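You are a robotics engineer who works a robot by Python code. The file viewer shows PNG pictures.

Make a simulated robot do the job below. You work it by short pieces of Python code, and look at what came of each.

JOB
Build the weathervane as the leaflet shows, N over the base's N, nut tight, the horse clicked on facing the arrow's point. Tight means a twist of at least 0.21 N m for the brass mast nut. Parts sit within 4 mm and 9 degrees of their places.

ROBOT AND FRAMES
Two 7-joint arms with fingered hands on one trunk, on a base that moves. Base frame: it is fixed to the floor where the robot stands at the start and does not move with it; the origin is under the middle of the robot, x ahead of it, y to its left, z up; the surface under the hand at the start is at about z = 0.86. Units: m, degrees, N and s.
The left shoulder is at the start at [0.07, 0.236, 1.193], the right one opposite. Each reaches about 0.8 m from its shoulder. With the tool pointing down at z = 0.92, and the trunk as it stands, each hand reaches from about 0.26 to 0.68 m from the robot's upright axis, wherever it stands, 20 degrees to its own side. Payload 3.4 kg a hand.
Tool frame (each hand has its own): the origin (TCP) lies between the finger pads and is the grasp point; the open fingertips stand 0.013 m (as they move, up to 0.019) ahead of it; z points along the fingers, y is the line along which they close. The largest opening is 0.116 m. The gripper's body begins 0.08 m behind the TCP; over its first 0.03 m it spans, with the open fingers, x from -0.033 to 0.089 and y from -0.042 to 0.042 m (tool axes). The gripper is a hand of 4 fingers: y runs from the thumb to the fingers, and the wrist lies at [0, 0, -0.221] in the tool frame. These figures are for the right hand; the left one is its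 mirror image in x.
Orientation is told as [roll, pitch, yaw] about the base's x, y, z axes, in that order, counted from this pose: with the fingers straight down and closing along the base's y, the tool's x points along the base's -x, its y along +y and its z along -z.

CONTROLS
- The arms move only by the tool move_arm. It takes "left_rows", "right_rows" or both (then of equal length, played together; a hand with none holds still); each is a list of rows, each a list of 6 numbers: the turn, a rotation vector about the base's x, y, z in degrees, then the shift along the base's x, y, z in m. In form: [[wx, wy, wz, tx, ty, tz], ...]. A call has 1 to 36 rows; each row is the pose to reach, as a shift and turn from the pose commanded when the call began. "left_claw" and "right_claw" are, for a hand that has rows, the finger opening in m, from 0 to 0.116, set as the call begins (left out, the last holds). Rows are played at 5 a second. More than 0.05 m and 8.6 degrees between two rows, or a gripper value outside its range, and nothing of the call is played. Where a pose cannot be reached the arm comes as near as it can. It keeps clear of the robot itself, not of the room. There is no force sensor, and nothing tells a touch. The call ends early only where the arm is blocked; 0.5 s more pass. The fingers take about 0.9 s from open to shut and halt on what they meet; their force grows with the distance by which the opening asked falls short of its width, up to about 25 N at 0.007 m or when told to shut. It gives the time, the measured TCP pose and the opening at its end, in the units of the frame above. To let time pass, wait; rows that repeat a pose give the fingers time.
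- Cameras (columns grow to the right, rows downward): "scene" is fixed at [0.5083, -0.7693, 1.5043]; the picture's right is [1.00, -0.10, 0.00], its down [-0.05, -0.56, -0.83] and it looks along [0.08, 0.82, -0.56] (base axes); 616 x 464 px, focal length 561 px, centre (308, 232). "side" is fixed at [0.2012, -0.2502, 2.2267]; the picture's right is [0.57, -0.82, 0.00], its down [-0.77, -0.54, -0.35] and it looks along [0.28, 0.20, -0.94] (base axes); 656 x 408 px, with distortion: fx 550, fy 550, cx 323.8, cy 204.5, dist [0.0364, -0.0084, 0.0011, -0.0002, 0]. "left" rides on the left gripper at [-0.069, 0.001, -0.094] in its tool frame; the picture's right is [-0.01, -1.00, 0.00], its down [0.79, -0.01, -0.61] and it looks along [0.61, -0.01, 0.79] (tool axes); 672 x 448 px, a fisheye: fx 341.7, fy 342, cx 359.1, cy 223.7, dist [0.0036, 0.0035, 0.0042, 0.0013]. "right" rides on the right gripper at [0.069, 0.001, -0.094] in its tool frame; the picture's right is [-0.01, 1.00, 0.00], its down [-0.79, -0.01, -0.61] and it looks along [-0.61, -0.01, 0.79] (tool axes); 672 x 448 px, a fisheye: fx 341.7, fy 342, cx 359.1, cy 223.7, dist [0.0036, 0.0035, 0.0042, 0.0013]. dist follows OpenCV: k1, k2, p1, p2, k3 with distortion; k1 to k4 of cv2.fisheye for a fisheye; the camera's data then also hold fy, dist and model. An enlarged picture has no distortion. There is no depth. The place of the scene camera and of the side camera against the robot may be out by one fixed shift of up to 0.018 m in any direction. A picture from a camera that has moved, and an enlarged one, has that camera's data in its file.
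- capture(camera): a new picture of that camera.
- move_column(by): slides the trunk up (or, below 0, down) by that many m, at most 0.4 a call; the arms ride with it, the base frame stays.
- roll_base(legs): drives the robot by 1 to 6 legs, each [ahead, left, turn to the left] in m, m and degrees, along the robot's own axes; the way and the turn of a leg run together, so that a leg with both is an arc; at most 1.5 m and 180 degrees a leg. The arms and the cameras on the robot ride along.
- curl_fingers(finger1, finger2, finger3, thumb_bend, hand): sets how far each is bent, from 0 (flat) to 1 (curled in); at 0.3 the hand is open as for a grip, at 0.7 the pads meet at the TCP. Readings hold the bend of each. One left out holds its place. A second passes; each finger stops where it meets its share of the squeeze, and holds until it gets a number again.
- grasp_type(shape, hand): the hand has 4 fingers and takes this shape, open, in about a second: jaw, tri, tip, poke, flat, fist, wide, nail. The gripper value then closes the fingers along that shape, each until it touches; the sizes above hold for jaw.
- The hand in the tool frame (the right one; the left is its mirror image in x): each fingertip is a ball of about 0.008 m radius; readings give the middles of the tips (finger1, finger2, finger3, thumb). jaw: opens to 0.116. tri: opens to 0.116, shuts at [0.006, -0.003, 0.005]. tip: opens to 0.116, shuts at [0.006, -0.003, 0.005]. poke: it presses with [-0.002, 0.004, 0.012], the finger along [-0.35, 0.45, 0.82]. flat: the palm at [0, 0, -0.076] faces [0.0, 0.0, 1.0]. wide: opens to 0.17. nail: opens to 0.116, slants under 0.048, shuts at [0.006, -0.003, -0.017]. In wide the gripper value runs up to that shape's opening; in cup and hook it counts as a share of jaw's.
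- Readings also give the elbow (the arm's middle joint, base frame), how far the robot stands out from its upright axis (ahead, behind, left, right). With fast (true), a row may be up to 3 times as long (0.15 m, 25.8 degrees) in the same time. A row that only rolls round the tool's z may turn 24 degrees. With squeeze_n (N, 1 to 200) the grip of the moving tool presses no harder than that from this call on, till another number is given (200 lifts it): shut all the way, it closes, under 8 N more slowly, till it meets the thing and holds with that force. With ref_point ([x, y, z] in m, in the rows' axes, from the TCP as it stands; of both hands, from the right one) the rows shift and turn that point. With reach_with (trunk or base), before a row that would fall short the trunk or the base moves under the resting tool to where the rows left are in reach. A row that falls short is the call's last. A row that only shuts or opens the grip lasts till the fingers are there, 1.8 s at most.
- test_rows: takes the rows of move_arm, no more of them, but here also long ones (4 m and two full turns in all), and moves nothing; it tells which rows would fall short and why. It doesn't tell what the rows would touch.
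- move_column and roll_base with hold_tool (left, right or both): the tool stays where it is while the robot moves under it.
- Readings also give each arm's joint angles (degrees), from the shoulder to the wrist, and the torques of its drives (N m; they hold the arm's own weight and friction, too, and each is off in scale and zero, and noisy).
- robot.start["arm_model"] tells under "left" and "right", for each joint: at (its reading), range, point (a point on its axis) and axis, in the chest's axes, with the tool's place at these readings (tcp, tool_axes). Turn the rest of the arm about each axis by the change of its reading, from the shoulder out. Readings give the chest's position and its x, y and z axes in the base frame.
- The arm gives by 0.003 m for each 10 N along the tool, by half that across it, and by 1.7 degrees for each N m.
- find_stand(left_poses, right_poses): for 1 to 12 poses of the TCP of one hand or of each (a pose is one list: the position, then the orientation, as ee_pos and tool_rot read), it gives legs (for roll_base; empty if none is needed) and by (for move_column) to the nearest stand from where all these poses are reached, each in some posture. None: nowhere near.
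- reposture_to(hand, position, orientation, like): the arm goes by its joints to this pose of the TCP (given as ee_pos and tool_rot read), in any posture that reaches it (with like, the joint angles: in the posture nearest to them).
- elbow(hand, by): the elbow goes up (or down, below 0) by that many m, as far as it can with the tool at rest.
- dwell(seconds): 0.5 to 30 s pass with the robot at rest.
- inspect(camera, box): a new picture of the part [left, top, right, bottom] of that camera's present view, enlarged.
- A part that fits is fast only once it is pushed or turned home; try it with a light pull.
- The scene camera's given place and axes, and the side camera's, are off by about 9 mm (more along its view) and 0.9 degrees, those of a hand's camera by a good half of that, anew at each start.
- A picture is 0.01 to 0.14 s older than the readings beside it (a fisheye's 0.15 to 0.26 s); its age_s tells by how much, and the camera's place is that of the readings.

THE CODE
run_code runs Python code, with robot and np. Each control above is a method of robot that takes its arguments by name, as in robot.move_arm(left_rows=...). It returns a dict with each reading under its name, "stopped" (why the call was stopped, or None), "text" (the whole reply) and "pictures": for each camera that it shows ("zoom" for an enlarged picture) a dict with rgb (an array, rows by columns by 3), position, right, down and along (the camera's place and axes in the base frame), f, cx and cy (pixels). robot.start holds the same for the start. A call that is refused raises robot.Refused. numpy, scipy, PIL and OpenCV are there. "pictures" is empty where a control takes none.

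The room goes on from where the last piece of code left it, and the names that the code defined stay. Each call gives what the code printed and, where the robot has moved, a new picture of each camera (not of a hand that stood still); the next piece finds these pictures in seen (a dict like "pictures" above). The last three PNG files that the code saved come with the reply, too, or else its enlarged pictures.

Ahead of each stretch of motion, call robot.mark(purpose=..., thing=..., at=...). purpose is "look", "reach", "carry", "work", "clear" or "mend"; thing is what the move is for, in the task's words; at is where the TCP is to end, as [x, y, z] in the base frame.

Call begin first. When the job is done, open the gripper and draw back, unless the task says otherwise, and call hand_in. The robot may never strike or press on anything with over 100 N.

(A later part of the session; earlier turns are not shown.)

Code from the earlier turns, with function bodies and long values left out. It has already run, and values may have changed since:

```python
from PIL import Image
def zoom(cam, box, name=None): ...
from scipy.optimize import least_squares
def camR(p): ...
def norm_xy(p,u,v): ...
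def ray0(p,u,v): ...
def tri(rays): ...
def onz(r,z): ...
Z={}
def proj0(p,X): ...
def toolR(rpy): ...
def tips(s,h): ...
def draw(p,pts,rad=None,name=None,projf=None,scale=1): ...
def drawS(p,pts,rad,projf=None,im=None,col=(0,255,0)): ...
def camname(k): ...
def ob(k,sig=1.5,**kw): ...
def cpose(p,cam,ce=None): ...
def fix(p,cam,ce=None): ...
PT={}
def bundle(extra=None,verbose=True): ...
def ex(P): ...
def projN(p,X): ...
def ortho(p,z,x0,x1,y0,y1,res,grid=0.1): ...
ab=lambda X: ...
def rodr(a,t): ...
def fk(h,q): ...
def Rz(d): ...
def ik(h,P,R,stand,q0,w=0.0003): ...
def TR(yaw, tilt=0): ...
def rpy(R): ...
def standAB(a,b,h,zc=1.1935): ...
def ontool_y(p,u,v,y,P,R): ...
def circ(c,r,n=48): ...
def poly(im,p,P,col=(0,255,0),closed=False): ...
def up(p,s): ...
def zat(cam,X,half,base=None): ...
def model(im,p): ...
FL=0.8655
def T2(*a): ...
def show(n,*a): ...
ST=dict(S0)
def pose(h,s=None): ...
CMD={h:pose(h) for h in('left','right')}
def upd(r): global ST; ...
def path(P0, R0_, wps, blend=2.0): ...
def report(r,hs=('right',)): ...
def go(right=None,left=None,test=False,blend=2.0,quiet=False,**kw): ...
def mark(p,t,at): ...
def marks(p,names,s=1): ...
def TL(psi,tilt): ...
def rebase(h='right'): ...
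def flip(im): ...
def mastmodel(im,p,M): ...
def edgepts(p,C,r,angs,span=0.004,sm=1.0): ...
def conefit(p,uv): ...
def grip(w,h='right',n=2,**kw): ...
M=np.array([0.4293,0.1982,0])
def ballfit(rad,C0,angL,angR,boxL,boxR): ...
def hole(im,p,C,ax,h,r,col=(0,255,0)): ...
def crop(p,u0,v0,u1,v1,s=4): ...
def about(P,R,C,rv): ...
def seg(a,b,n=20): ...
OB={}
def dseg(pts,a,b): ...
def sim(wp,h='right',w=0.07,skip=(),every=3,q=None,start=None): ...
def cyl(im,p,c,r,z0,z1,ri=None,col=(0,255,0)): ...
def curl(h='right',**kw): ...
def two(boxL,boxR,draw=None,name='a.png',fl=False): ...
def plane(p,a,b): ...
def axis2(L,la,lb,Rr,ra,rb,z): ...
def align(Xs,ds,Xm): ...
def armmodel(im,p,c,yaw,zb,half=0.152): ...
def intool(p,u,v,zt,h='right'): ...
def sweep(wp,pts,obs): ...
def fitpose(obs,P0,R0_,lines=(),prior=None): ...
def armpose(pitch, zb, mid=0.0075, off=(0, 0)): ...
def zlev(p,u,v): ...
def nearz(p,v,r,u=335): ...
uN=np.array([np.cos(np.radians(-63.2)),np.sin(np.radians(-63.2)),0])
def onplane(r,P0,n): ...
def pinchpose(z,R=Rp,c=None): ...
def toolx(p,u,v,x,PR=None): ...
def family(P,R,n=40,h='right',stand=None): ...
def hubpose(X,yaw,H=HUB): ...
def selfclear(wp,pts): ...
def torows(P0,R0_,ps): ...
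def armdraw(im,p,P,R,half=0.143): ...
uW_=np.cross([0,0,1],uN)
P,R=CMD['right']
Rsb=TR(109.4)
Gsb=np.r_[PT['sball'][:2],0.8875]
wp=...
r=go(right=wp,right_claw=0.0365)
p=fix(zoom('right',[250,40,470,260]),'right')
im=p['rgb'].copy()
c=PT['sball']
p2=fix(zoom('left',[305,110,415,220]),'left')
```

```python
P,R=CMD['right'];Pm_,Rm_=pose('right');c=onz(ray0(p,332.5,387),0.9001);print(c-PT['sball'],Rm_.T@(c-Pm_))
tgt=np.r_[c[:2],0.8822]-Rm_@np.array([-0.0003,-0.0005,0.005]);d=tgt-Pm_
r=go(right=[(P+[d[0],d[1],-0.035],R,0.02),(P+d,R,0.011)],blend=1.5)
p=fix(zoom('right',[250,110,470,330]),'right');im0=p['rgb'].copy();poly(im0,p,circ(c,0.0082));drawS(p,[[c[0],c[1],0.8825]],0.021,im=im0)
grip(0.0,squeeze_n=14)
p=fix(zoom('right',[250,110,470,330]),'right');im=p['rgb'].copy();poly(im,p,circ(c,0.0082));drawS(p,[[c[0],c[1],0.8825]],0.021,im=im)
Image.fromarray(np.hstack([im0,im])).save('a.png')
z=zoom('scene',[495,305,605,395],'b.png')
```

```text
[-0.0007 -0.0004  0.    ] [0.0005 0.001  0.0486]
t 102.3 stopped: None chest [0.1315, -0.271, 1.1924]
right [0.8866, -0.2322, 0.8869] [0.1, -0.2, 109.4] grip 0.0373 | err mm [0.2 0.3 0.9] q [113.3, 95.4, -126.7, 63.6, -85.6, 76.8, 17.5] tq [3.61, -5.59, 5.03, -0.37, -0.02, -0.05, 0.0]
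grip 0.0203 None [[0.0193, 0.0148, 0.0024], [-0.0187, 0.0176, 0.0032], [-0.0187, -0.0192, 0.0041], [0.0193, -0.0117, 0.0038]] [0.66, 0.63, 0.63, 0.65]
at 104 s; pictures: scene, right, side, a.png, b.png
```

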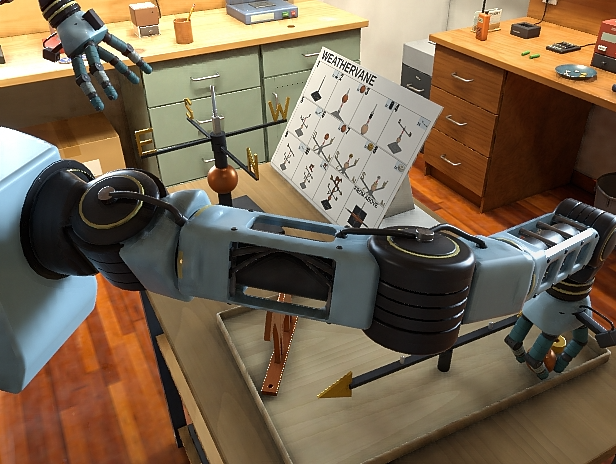

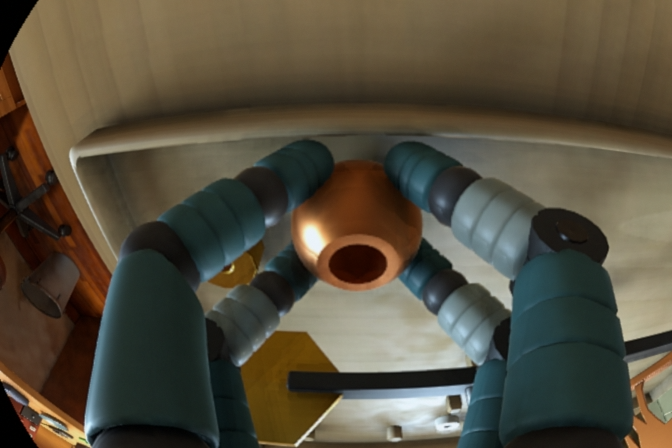

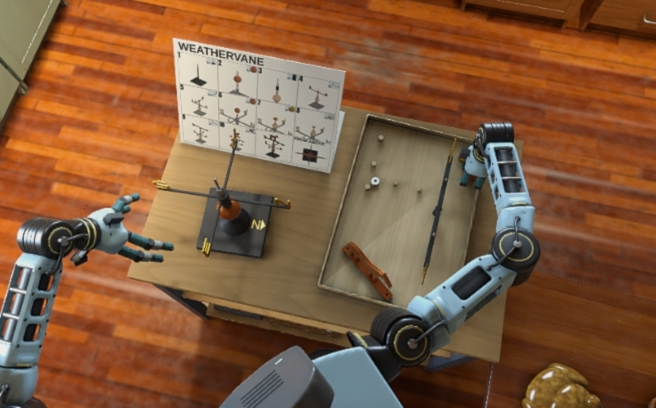

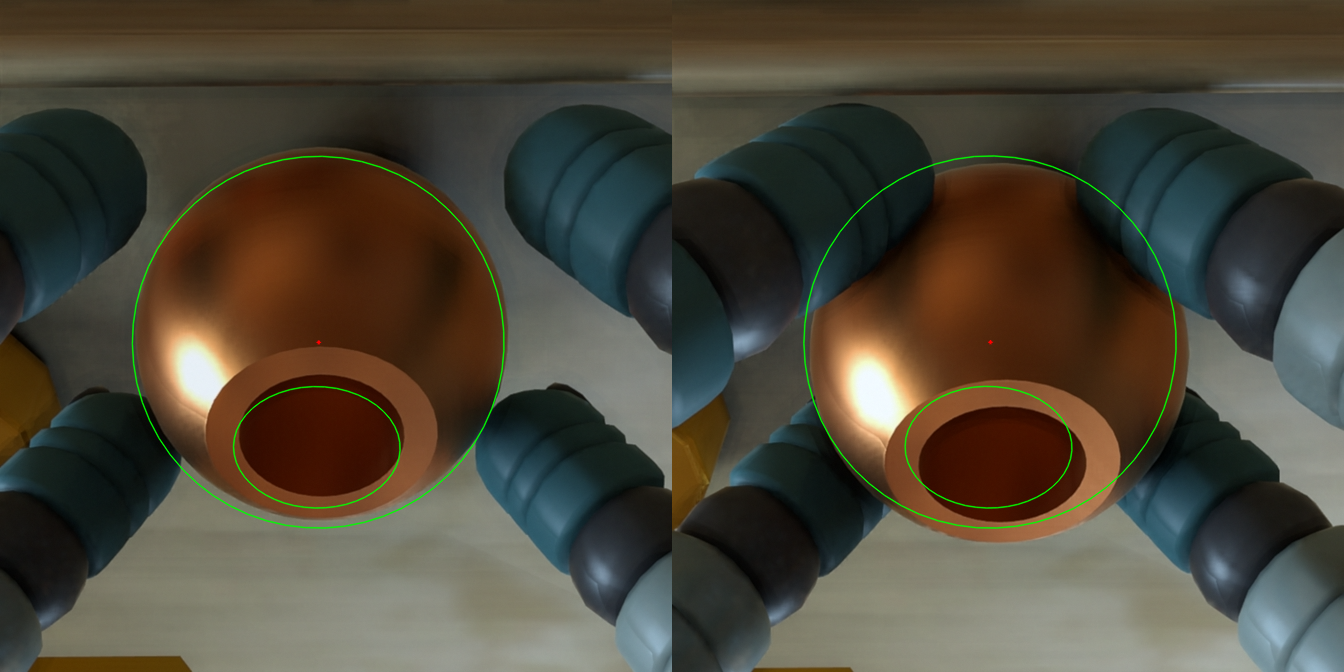

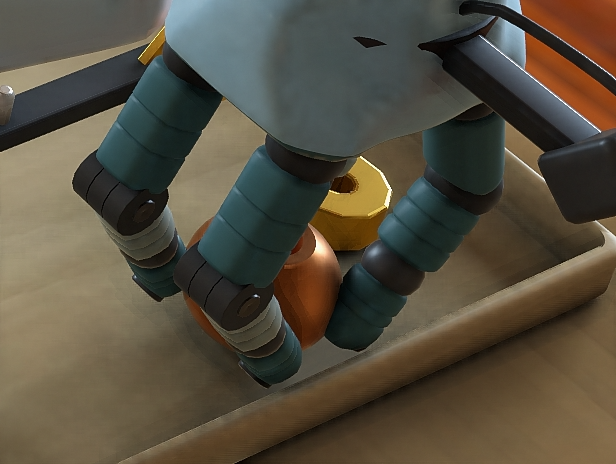

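```python
P,R=CMD['right'];SB=np.array([-0.002,0.0003,0.0035]);Rm=TR(100);Pm=M+[0,0,1.190]-Rm@SB
wp=[(P+[0,0,0.018],R,0.008),(P+[0,0,0.07],R,0.025),(np.r_[0.78,-0.13,1.08],TR(106)),(np.r_[0.60,0.03,1.20],TR(102)),(Pm+[0.02,-0.02,0.016],Rm),(Pm,Rm,0.012)]
sim(wp,w=0.02,every=6)
mark('carry','small ball',M+[0,0,1.093])
r=go(right=wp);print(r['right_fingertips'])
L,Rr=two([305,270,415,380],[260,110,460,310])
```

```text
0 [ 0.886 -0.233  0.888] [ 113.   95. -127.   63.  -85.   77.   17.] 0.0 elb [ 0.63 -0.39  1.18]
6 [ 0.856 -0.203  0.992] [ 120.   99. -111.   76.  -97.   98.   28.] 0.0 elb [ 0.63 -0.4   1.18]
12 [ 0.719 -0.075  1.121] [ 126.   84. -103.   95.  -84.  113.   66.] 0.0 elb [ 0.64 -0.34  1.22]
18 [0.563 0.066 1.202] [126.  50. -99.  84. -68. 111.  94.] 0.0 elb [ 0.61 -0.21  1.31]
24 [0.437 0.189 1.199] [120.  16. -98.  56. -66. 106.  99.] 0.0 elb [ 0.51 -0.09  1.32]
26 [0.43  0.196 1.193] [119.  15. -98.  54. -67. 106.  99.] 0.0 elb [ 0.5  -0.09  1.32]
{'horse': (np.float64(0.178), 'upper', 0), 'mast': (np.float64(0.028), 'f-0.0191', 24), 'leaf': (np.float64(0.172), 'f-0.019-1', 13), 'arrow': (np.float64(0.032), 'f-0.019-1', 5), 'lefthand': (np.float64(0.122), 'f-0.0191', 26), 'nsM': (np.float64(0.093), 'f0.0191', 20), 'ewM': (np.float64(0.106), 'f0.0191', 26)}
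t 110.4 stopped: None chest [0.1315, -0.2694, 1.1956]
right [0.4297, 0.196, 1.1941] [-0.1, 0.1, 99.7] grip 0.0203 | err mm [-0.2 -0.3  0.6] q [120.1, 15.3, -99.3, 55.8, -65.3, 105.1, 100.4] tq [13.09, 1.18, 4.28, -2.05, -0.06, -0.01, -0.05]
[[0.0188, 0.0138, 0.0028], [-0.0187, 0.0176, 0.0032], [-0.0187, -0.0192, 0.0041], [0.0204, -0.0117, 0.0023]]
at 110 s; pictures: scene, right, side, a.png
```

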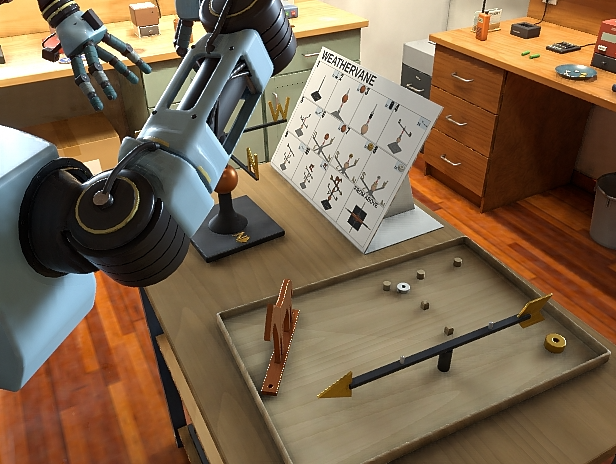

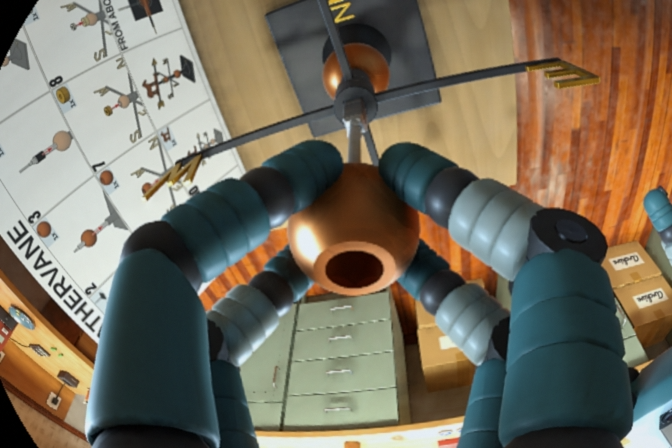

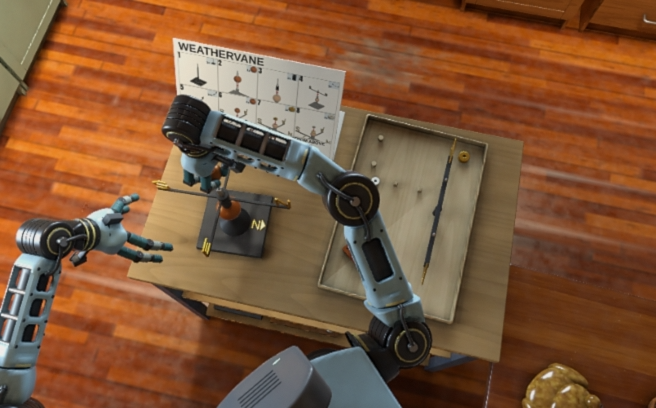

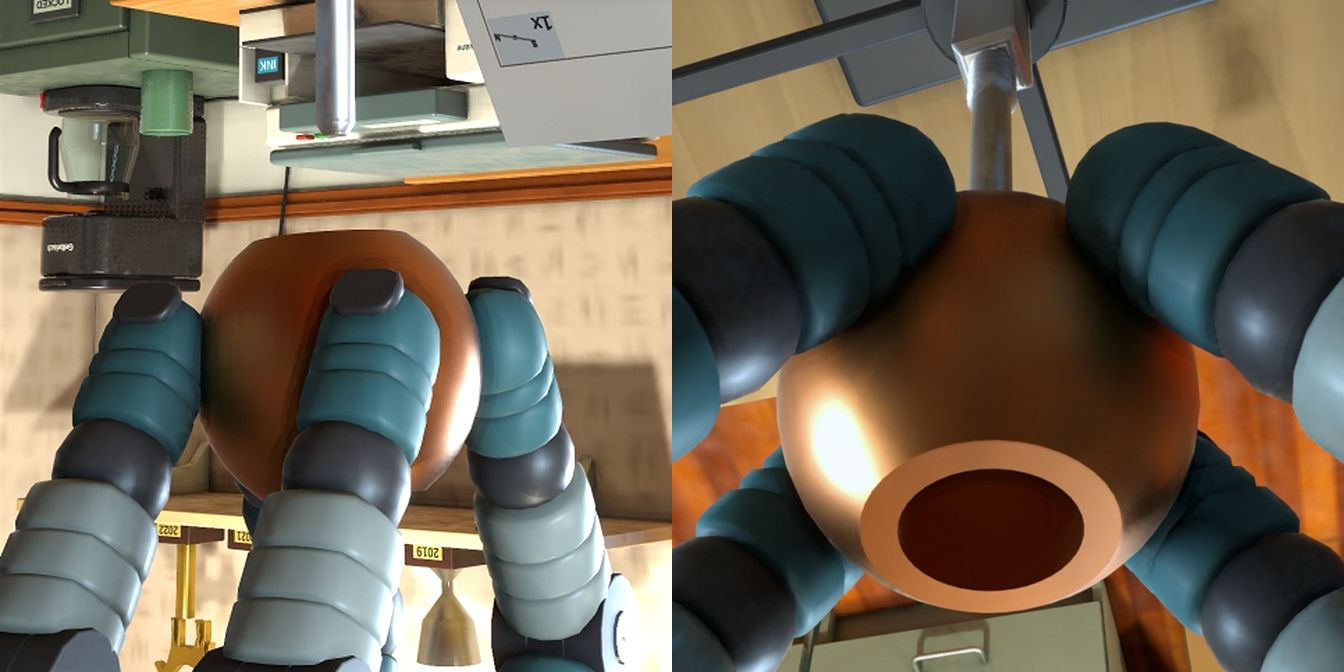

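```python
P,R=pose('right');C0=P+R@SB
res=[]
for q,angs in((L,np.r_[-55:-20:3,10:50:3,130:170:3,200:235:3]),(Rr,np.r_[-100:-78:2,-12:8:2,30:58:2,122:150:2,172:190:2])):
    uv=edgepts(q,C0,0.0208,angs,0.003);d,al,e=conefit(q,uv);res.append((q['position'],d,al));print(projN(q,q['position']+d),e)
Xc,e=tri([o[:2] for o in res]);print(Xc,e,[np.linalg.norm(Xc-o[0])*np.sin(o[2]) for o in res])
def f(x):
    ax=np.r_[x[:2],1];ax/=np.linalg.norm(ax);h=x[2]
    return np.r_[(projN(L,Xc-ax*h)[0]-[329.5,236])/[1,2],(projN(Rr,Xc+ax*h)[0]-[319,527])/[1.5,8],(h-0.0175)/0.0005]
s=least_squares(f,[0,0,0.0175]);print(np.degrees(s.x[:2]),s.x[2],s.fun)
ds=np.r_[s.x[:2],1];Xm,_=axis2(L,(335.5,0),(336.6,130),Rr,(319,100),(319.6,185),1.14) if False else (None,None)
# mast axis: tip ray in the left view against the spindle's plane in the right view
n2,o2=plane(Rr,(319,100),(319.5,185));Xm=onplane(ray0(L,336.6,135),o2,n2);print('mast',Xm,'corr',(Xm-Xc)[:2]*1000)
ims=[]
for q in(L,Rr):
    im=q['rgb'].copy();drawS(q,[Xc],0.0208,im=im);hole(im,q,Xc,ds,s.x[2],0.0082,(255,255,0));hole(im,q,Xc,ds,-s.x[2],0.0115,(255,255,0));poly(im,q,[np.r_[Xm[:2],1.1],np.r_[Xm[:2],1.21]],(255,0,0));ims.append(im)
Image.fromarray(np.hstack(ims)).save('a.png')
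```

```text
[[336.1885 364.2741]] 0.34930003319582675
[[316.0312 400.8838]] 0.4749705643514479
[0.4292 0.1984 1.1916] [0.0003318427082134998, 0.00033184270821350965] [np.float64(0.02080932335198857), np.float64(0.021256622110331212)]
[-2.4682  2.7901] 0.017582406740698095 [ 0.1485  0.3389 -0.0718  0.8643  0.1648]
mast [0.4289 0.199  1.1596] corr [-0.2774  0.6379]
at 110 s; pictures: a.png
```

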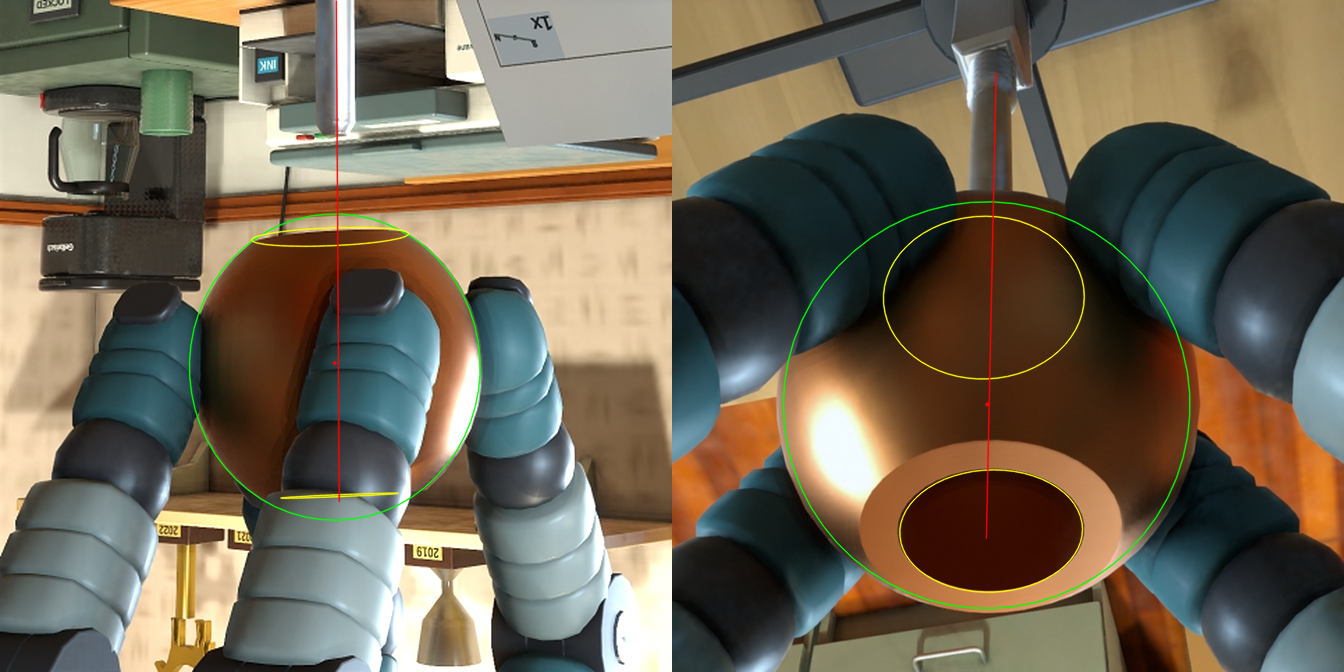

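```python
ds=np.r_[np.radians([-1.4,3.2]),1]
P1,R1=align(Xc,ds,Xc+[-0.0005,0.0007,0])
r=go(right=[(P1+[0,0,-0.008],R1,0.008,3),(P1+[0,0,-0.067],R1,0.02)],blend=1.5)
L,Rr=two([305,195,415,305],[260,110,460,310])
```

```text
t 112.2 stopped: None chest [0.1315, -0.2694, 1.1961]
right [0.4283, 0.1955, 1.1267] [1.0, -3.3, 99.7] grip 0.0203 | err mm [-1.2 -1.3  0.4] q [116.2, 23.6, -102.1, 71.8, -67.1, 92.8, 105.9] tq [13.0, 0.69, 5.37, -2.15, -0.06, -0.08, -0.04]
at 112 s; pictures: scene, right, side, a.png
```

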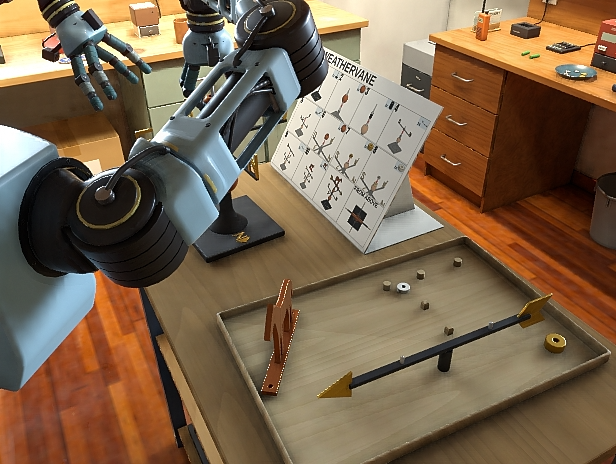

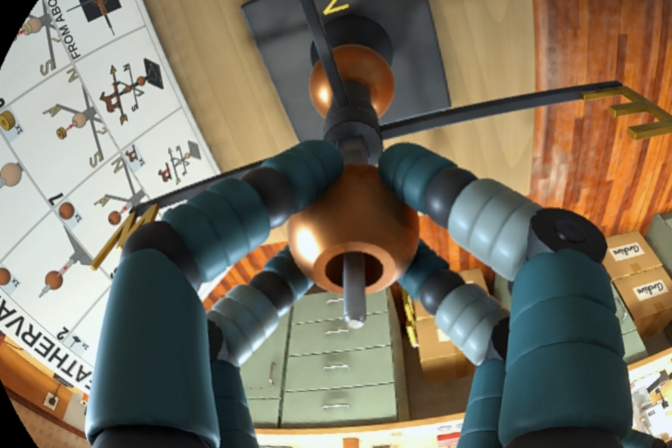

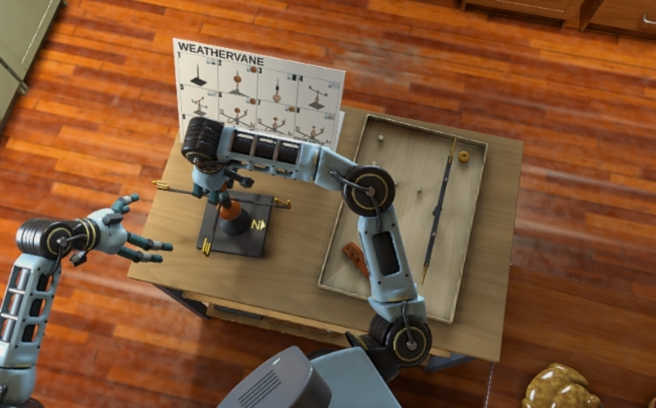

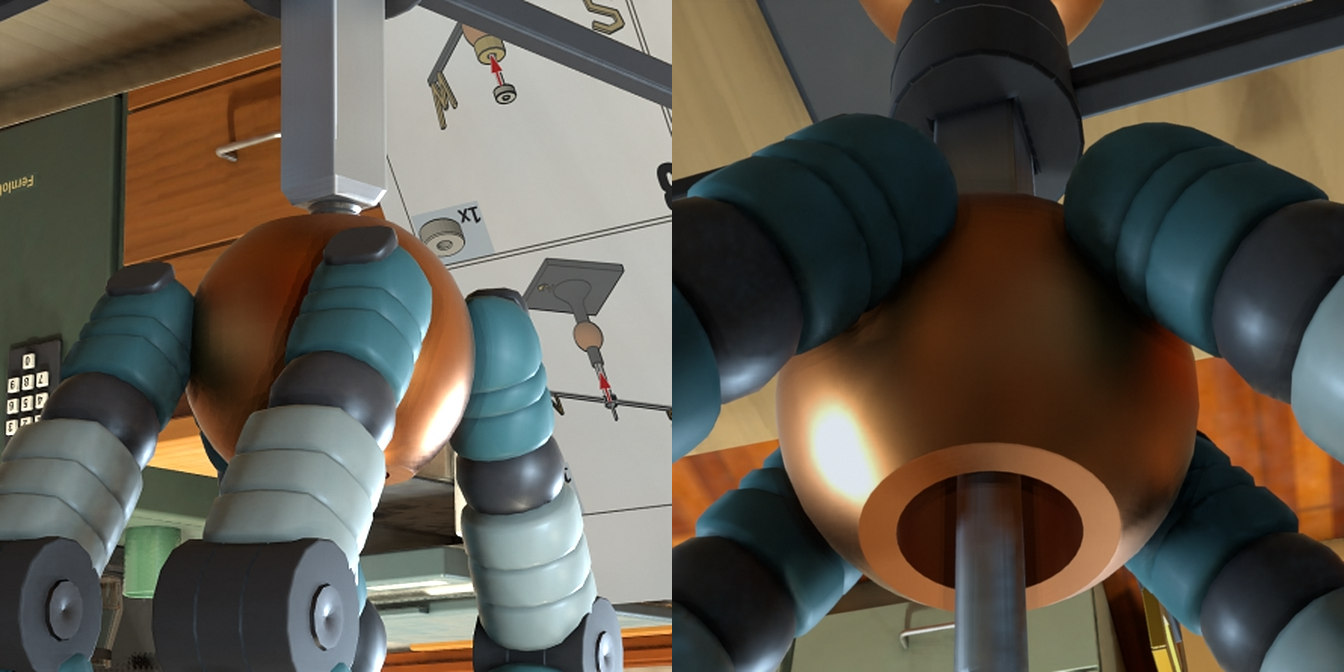

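```python
P,R=CMD['right'];P1=P+[-0.00015,0.0009,0]
r=go(right=[(P1+[0,0,-0.009],R,0.005),(P1+[0,0,-0.030],R,0.012),(P1+[0,0,-0.0345],R,0.005)],blend=1.5);print(r['right_fingertips'])
L,Rr=two([305,150,415,270],[260,110,460,310])
```

```text
t 113.8 stopped: None chest [0.1316, -0.2692, 1.196]
right [0.4288, 0.1977, 1.092] [1.0, -3.3, 99.7] grip 0.0205 | err mm [-0.6 -0.   0.2] q [113.4, 24.7, -103.4, 75.0, -69.0, 89.0, 107.1] tq [13.03, 0.5, 5.57, -1.8, 0.02, -0.16, 0.03]
[[0.0188, 0.0138, 0.0028], [-0.0187, 0.0176, 0.0032], [-0.0187, -0.0192, 0.0041], [0.0192, -0.0116, 0.0019]]
at 114 s; pictures: scene, right, side, a.png
```

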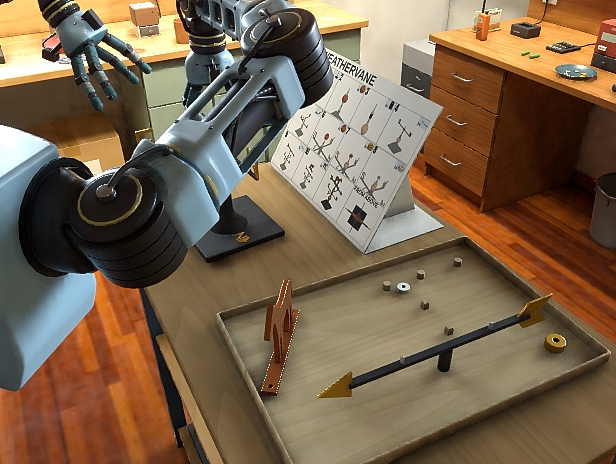

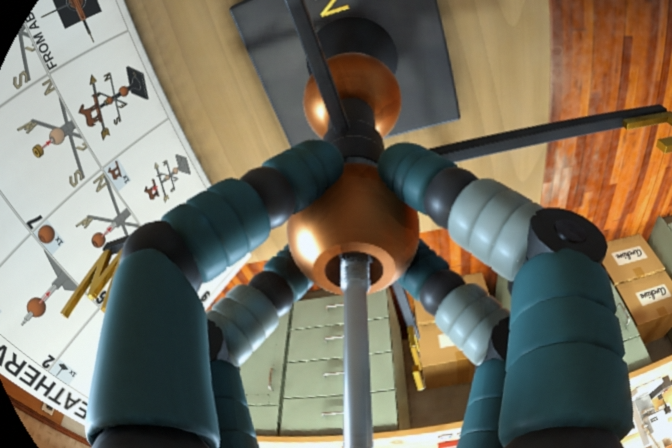

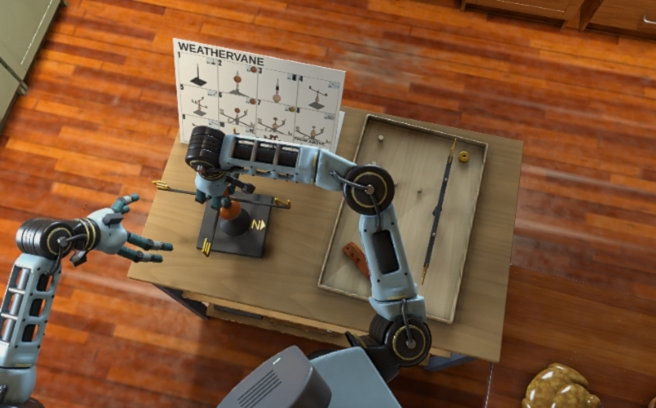

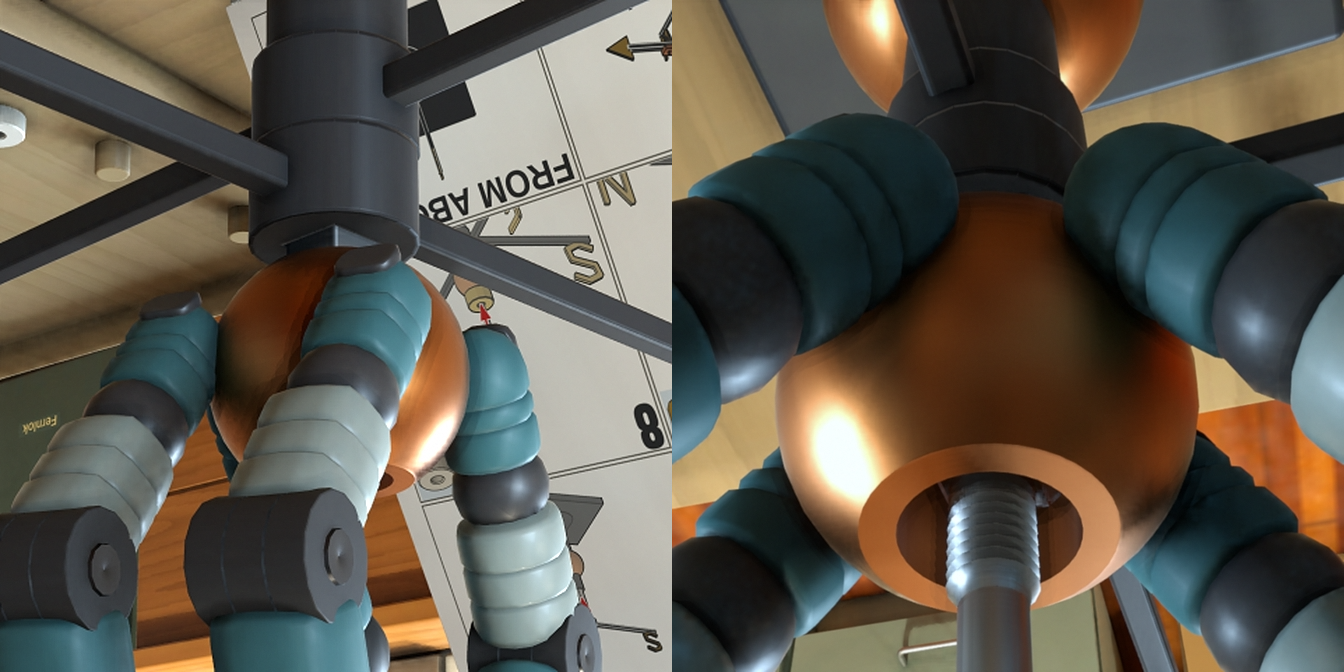

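```python
P,R=CMD['right']
mark('clear','small ball',P+[0,0,0.1])
go(right=[(P+[0,0,-0.0025],R,0.003)],blend=0.5,quiet=True)
grip(0.040)
p2=fix(zoom('left',[305,150,415,270]),'left')
P,R=CMD['right'];Rnu=TR(109.4);Gnu=np.r_[PT['nut'][:2],0.879]
wp=[(P+[0,0,0.10],TR(100),0.035),(np.r_[0.58,0.05,1.185],TR(103)),(np.r_[0.80,-0.11,1.06],TR(108)),(Gnu+[0,0,0.095],Rnu),(Gnu+[0,0,0.065],Rnu,0.025)]
sim(wp+[(Gnu,Rnu)],w=0.03,every=5);go(right=wp+[(Gnu,Rnu)],test=True);
```

```text
grip 0.0399 None [[0.0188, 0.0291, 0.0048], [-0.0187, 0.0275, 0.0046], [-0.0186, -0.0291, 0.0056], [0.0192, -0.0293, 0.0053]] [0.56, 0.56, 0.56, 0.56]
0 [0.429 0.198 1.099] [ 113.   24. -103.   73.  -69.   90.  106.] 0.0 elb [ 0.54 -0.1   1.29]
5 [0.49  0.138 1.188] [ 123.   33. -101.   75.  -65.  104.   99.] 0.0 elb [ 0.57 -0.14  1.32]
10 [0.634 0.011 1.154] [ 128.   66. -106.   93.  -74.  108.   82.] 0.0 elb [ 0.64 -0.28  1.27]
15 [ 0.781 -0.096  1.071] [ 124.   87. -109.   86.  -89.  105.   50.] 0.0 elb [ 0.64 -0.36  1.21]
20 [ 0.921 -0.188  0.974] [ 109.   80. -117.   44.  -82.   87.   12.] 0.0 elb [ 0.65 -0.32  1.21]
24 [ 0.929 -0.193  0.879] [  86.   73. -118.   31.  -63.   73.    4.] 0.0 elb [ 0.65 -0.29  1.18]
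{'horse': (np.float64(0.155), 'upper', 24), 'mast': (np.float64(0.007), 'hand', 0), 'leaf': (np.float64(0.147), 'f-0.019-1', 12), 'arrow': (np.float64(0.011), 'f-0.0191', 24), 'lefthand': (np.float64(0.102), 'f-0.0191', 1), 'nsM': (np.float64(0.035), 'f0.019-1', 0), 'ewM': (np.float64(0.02), 'f0.0191', 0)}
25 rows: every row is in reach
right fingertips at the last pose, as now bent (base frame): [[0.907, -0.221, 0.876], [0.896, -0.184, 0.875], [0.949, -0.166, 0.875], [0.961, -0.202, 0.875]]
at 116 s; pictures: scene, right, side, 243_zoom.png
```

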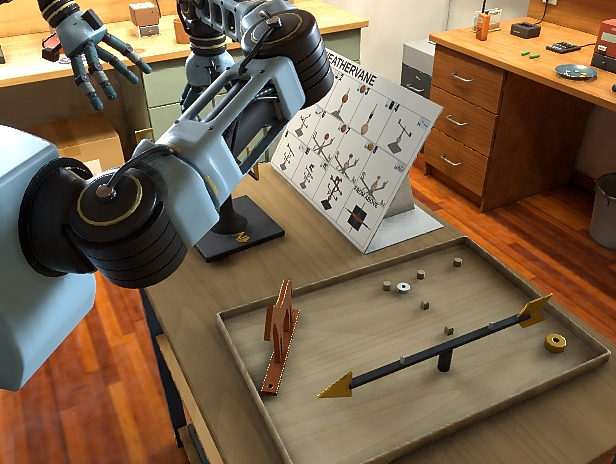

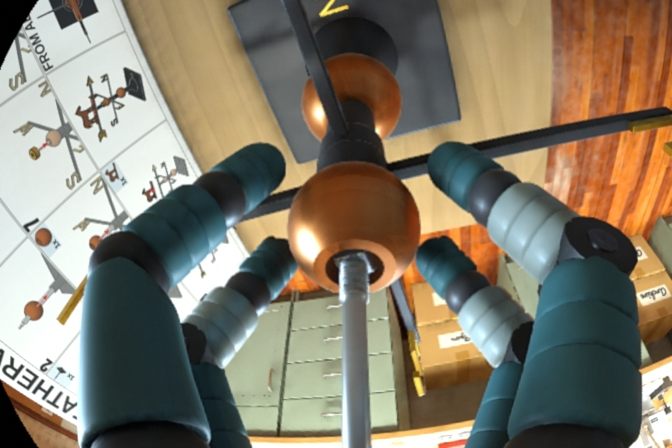

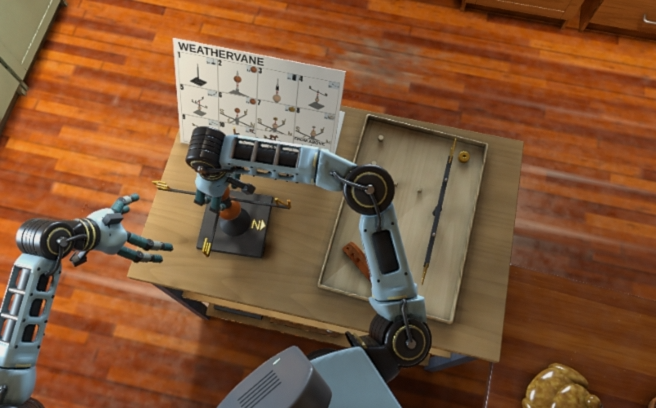

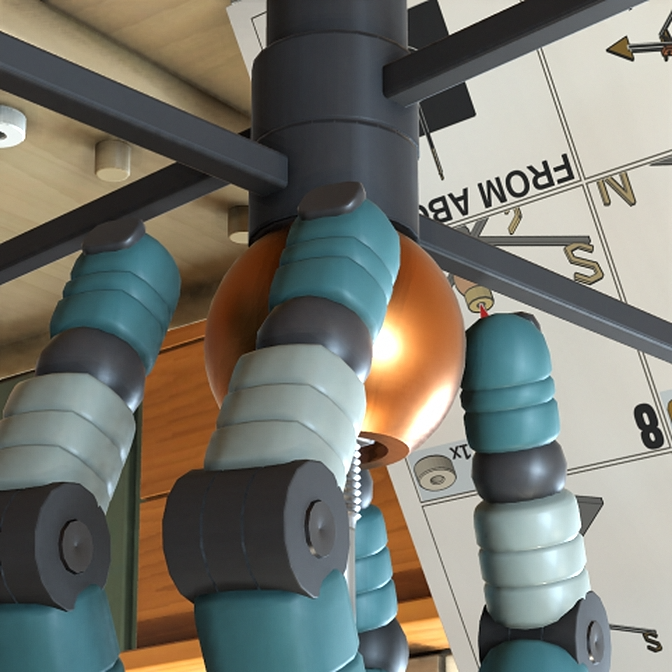

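```python
mark('reach','brass mast nut',Gnu)
r=go(right=wp);print(r['right_fingertips'])
p=fix(zoom('right',[270,60,450,240]),'right');Z['rt12']=p;im=p['rgb'].copy();cyl(im,p,PT['nut'],0.0145,FL,0.880,0.0045)
p2=fix(zoom('left',[310,170,410,270]),'left');Z['lf12']=p2
Image.fromarray(np.hstack([im,p2['rgb']])).save('a.png')
```

```text
t 121.8 stopped: None chest [0.1329, -0.2711, 1.1966]
right [0.928, -0.1928, 0.9464] [0.0, -0.2, 109.3] grip 0.0394 | err mm [-0.8 -0.1  2.4] q [100.2, 79.3, -112.8, 40.9, -79.0, 83.0, 10.0] tq [6.89, -2.09, 3.93, -0.97, -0.06, 0.01, 0.02]
[[0.0187, 0.0275, 0.0041], [-0.0187, 0.0275, 0.0046], [-0.0186, -0.0291, 0.0056], [0.0192, -0.0293, 0.0053]]
at 122 s; pictures: scene, right, side, a.png
```

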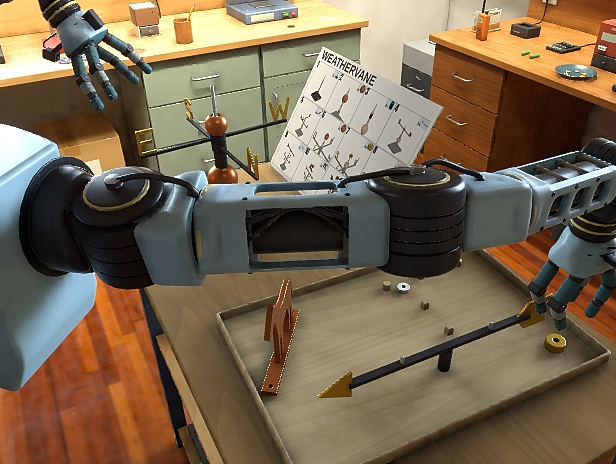

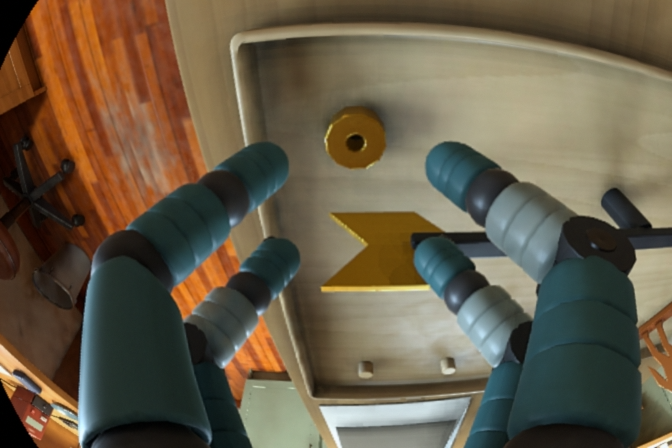

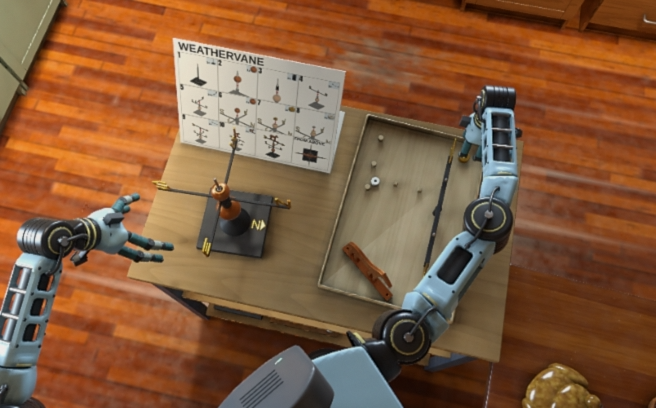

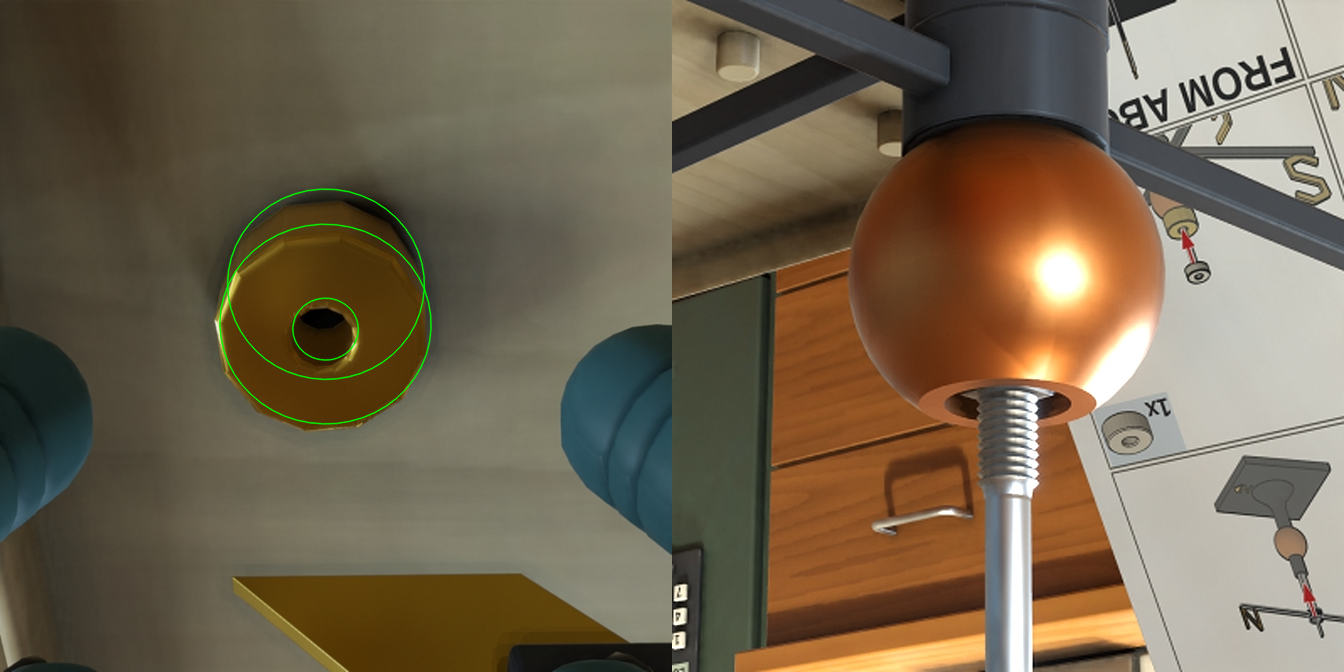

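```python
print('sball top',zlev(p2,335,403),'thread top',zlev(p2,336,495))
P,R=CMD['right'];Pm_,Rm_=pose('right');c=onz(ray0(p,323.5,335),0.8797);print(c-PT['nut'],Rm_.T@(c-Pm_))
tgt=np.r_[c[:2],0.8746]-Rm_@np.array([0.0,-0.0007,0.005]);d=tgt-Pm_
r=go(right=[(P+[d[0],d[1],-0.04],R,0.02),(P+d,R,0.011)],blend=1.5)
p=fix(zoom('right',[270,130,450,310]),'right');im0=p['rgb'].copy();cyl(im0,p,c,0.0145,FL,0.8797,0.0045)
grip(0.0,squeeze_n=24)
p=fix(zoom('right',[270,130,450,310]),'right');im=p['rgb'].copy();cyl(im,p,c,0.0145,FL,0.8797,0.0045)
Image.fromarray(np.hstack([im0,im])).save('a.png')
z=zoom('scene',[510,295,610,375],'b.png')
```

```text
sball top [0.4292 0.1978 1.1056] thread top [0.4292 0.1978 1.1179]
[-0.0001  0.001   0.0001] [-0.0005 -0.001   0.0667]
t 123.5 stopped: None chest [0.1326, -0.271, 1.1967]
right [0.929, -0.1898, 0.8789] [0.0, -0.1, 109.1] grip 0.0394 | err mm [0.2 2.1 1.7] q [84.8, 73.9, -113.1, 33.5, -66.6, 73.4, 6.0] tq [6.15, 1.45, 2.72, -1.85, 0.0, 0.02, 0.04]
grip 0.0145 None [[0.0191, 0.0173, 0.0037], [-0.0185, 0.0164, 0.0047], [-0.0192, -0.0161, 0.0048], [0.019, -0.0154, 0.0049]] [0.64, 0.65, 0.65, 0.66]
at 125 s; pictures: scene, right, side, a.png, b.png
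```

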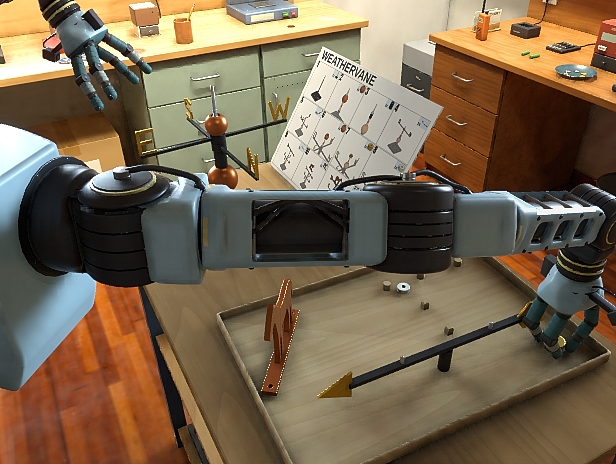

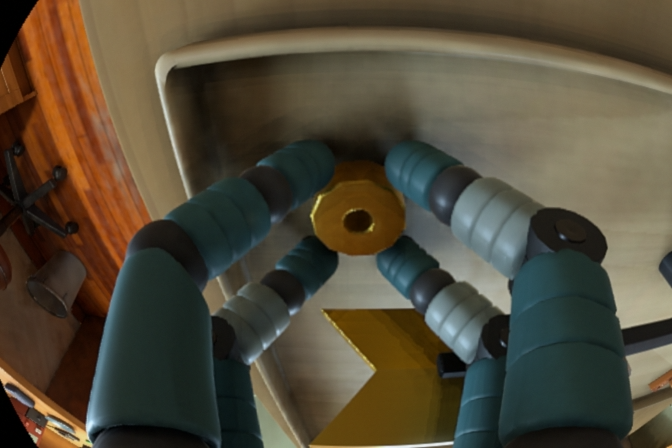

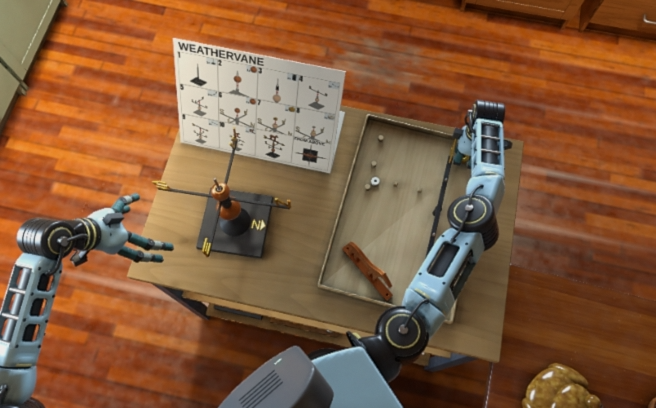

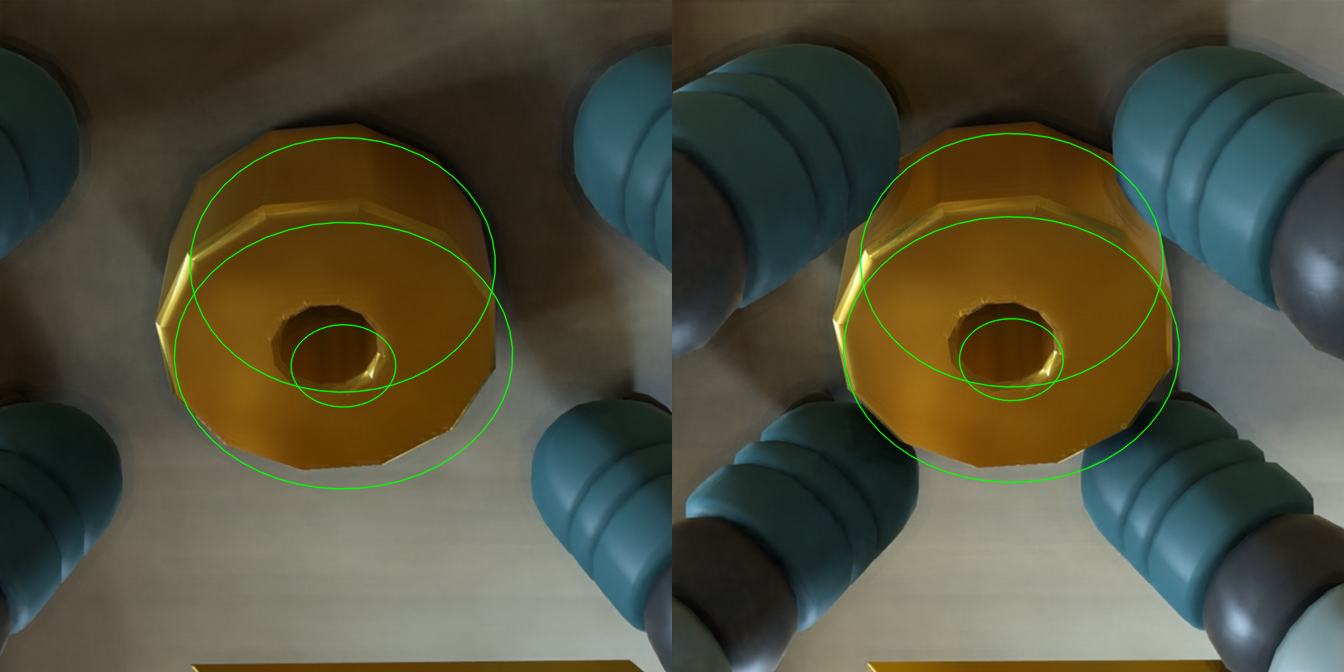

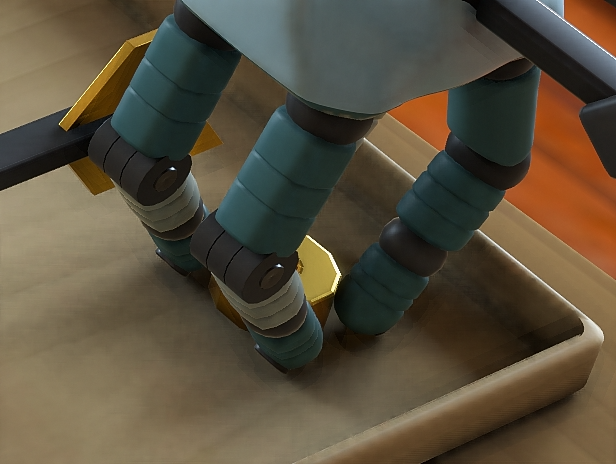

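```python
P,R=CMD['right']
r=go(right=[(P+[0,0,0.0012],R,0.0006)],blend=0.5);print(r['right_fingertips'])
p=fix(zoom('right',[270,130,450,310]),'right')
z=zoom('scene',[510,295,610,375])
```

```text
t 126.0 stopped: None chest [0.1328, -0.2708, 1.1975]
right [0.9281, -0.1913, 0.8782] [0.1, -0.1, 109.1] grip 0.0005 | err mm [-0.7  0.6 -0.2] q [85.1, 74.3, -113.1, 34.1, -66.9, 73.5, 6.2] tq [6.92, 1.42, 3.18, -2.78, 0.03, 0.01, -0.03]
[[0.0193, 0.0071, 0.0028], [-0.0184, 0.0012, 0.0016], [-0.019, -0.0054, 0.0042], [0.021, 0.0008, 0.0001]]
at 126 s; pictures: scene, right, side, 257_zoom.png, 258_zoom.png
```

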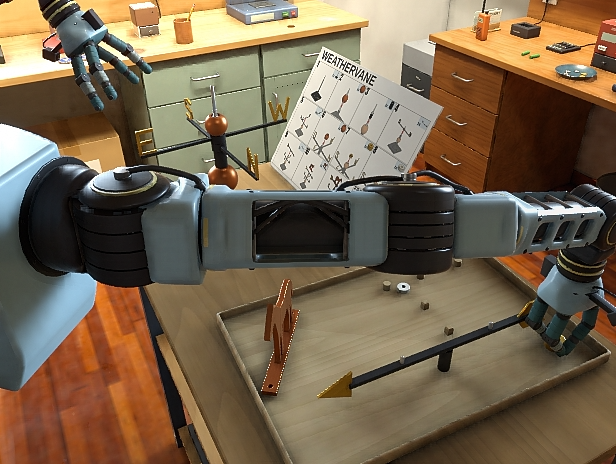

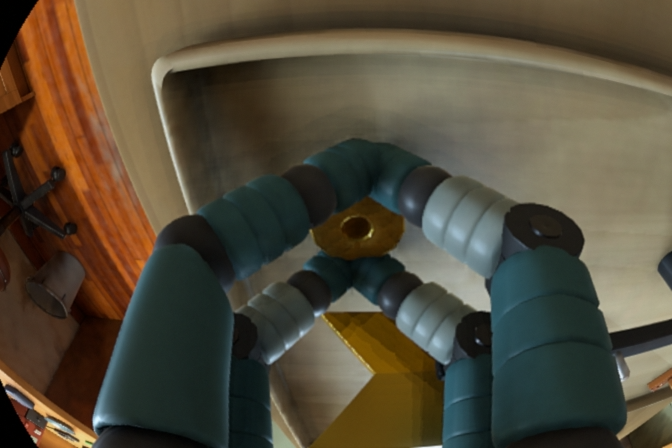

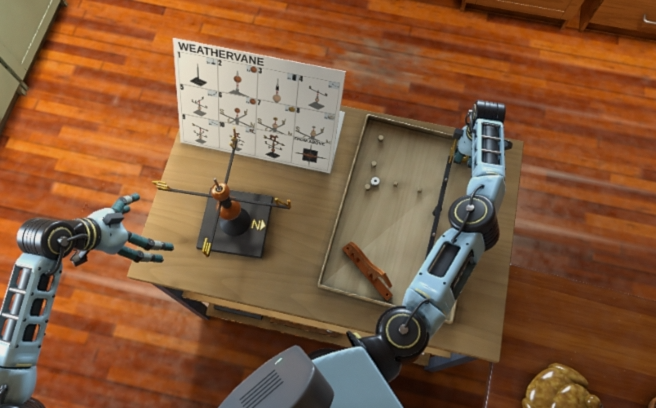

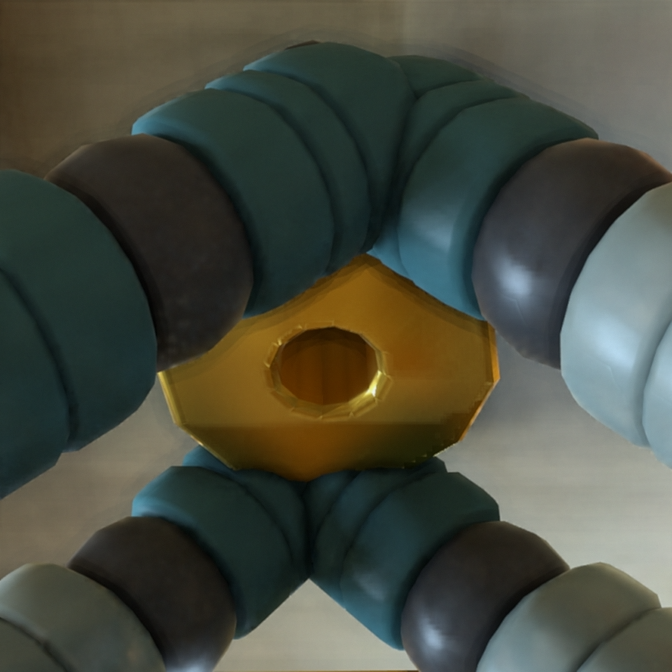

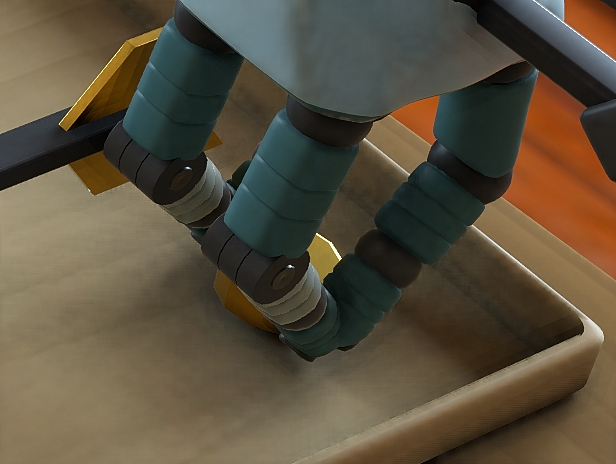

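```python
P,R=CMD['right']
mark('mend','brass mast nut (grip rode up; close less far)',P)
r=go(right=[(P+[0,0,0.0003],R,0.0002)],blend=0.5,right_claw=0.012,quiet=True);print(r['right_fingertips'])
grip(0.001)
p=fix(zoom('right',[270,130,450,310]),'right')
z=zoom('scene',[510,295,610,375]);print(ST['right_ee_pos'],ST['right_joint torques'])
```

```text
[[0.0192, 0.0128, 0.0053], [-0.0186, 0.0127, 0.0045], [-0.0187, -0.0131, 0.0046], [0.0175, -0.0139, 0.0051]]
grip 0.0 None [[0.0187, 0.0039, 0.0034], [-0.0195, 0.0013, 0.0023], [-0.0193, -0.0033, 0.0026], [0.0208, -0.0024, 0.0022]] [0.72, 0.73, 0.72, 0.75]
[0.929, -0.1926, 0.8798] [7.44, 1.92, 3.24, -2.23, -0.06, 0.03, 0.04]
at 129 s; pictures: scene, side, 262_zoom.png, 263_zoom.png
```

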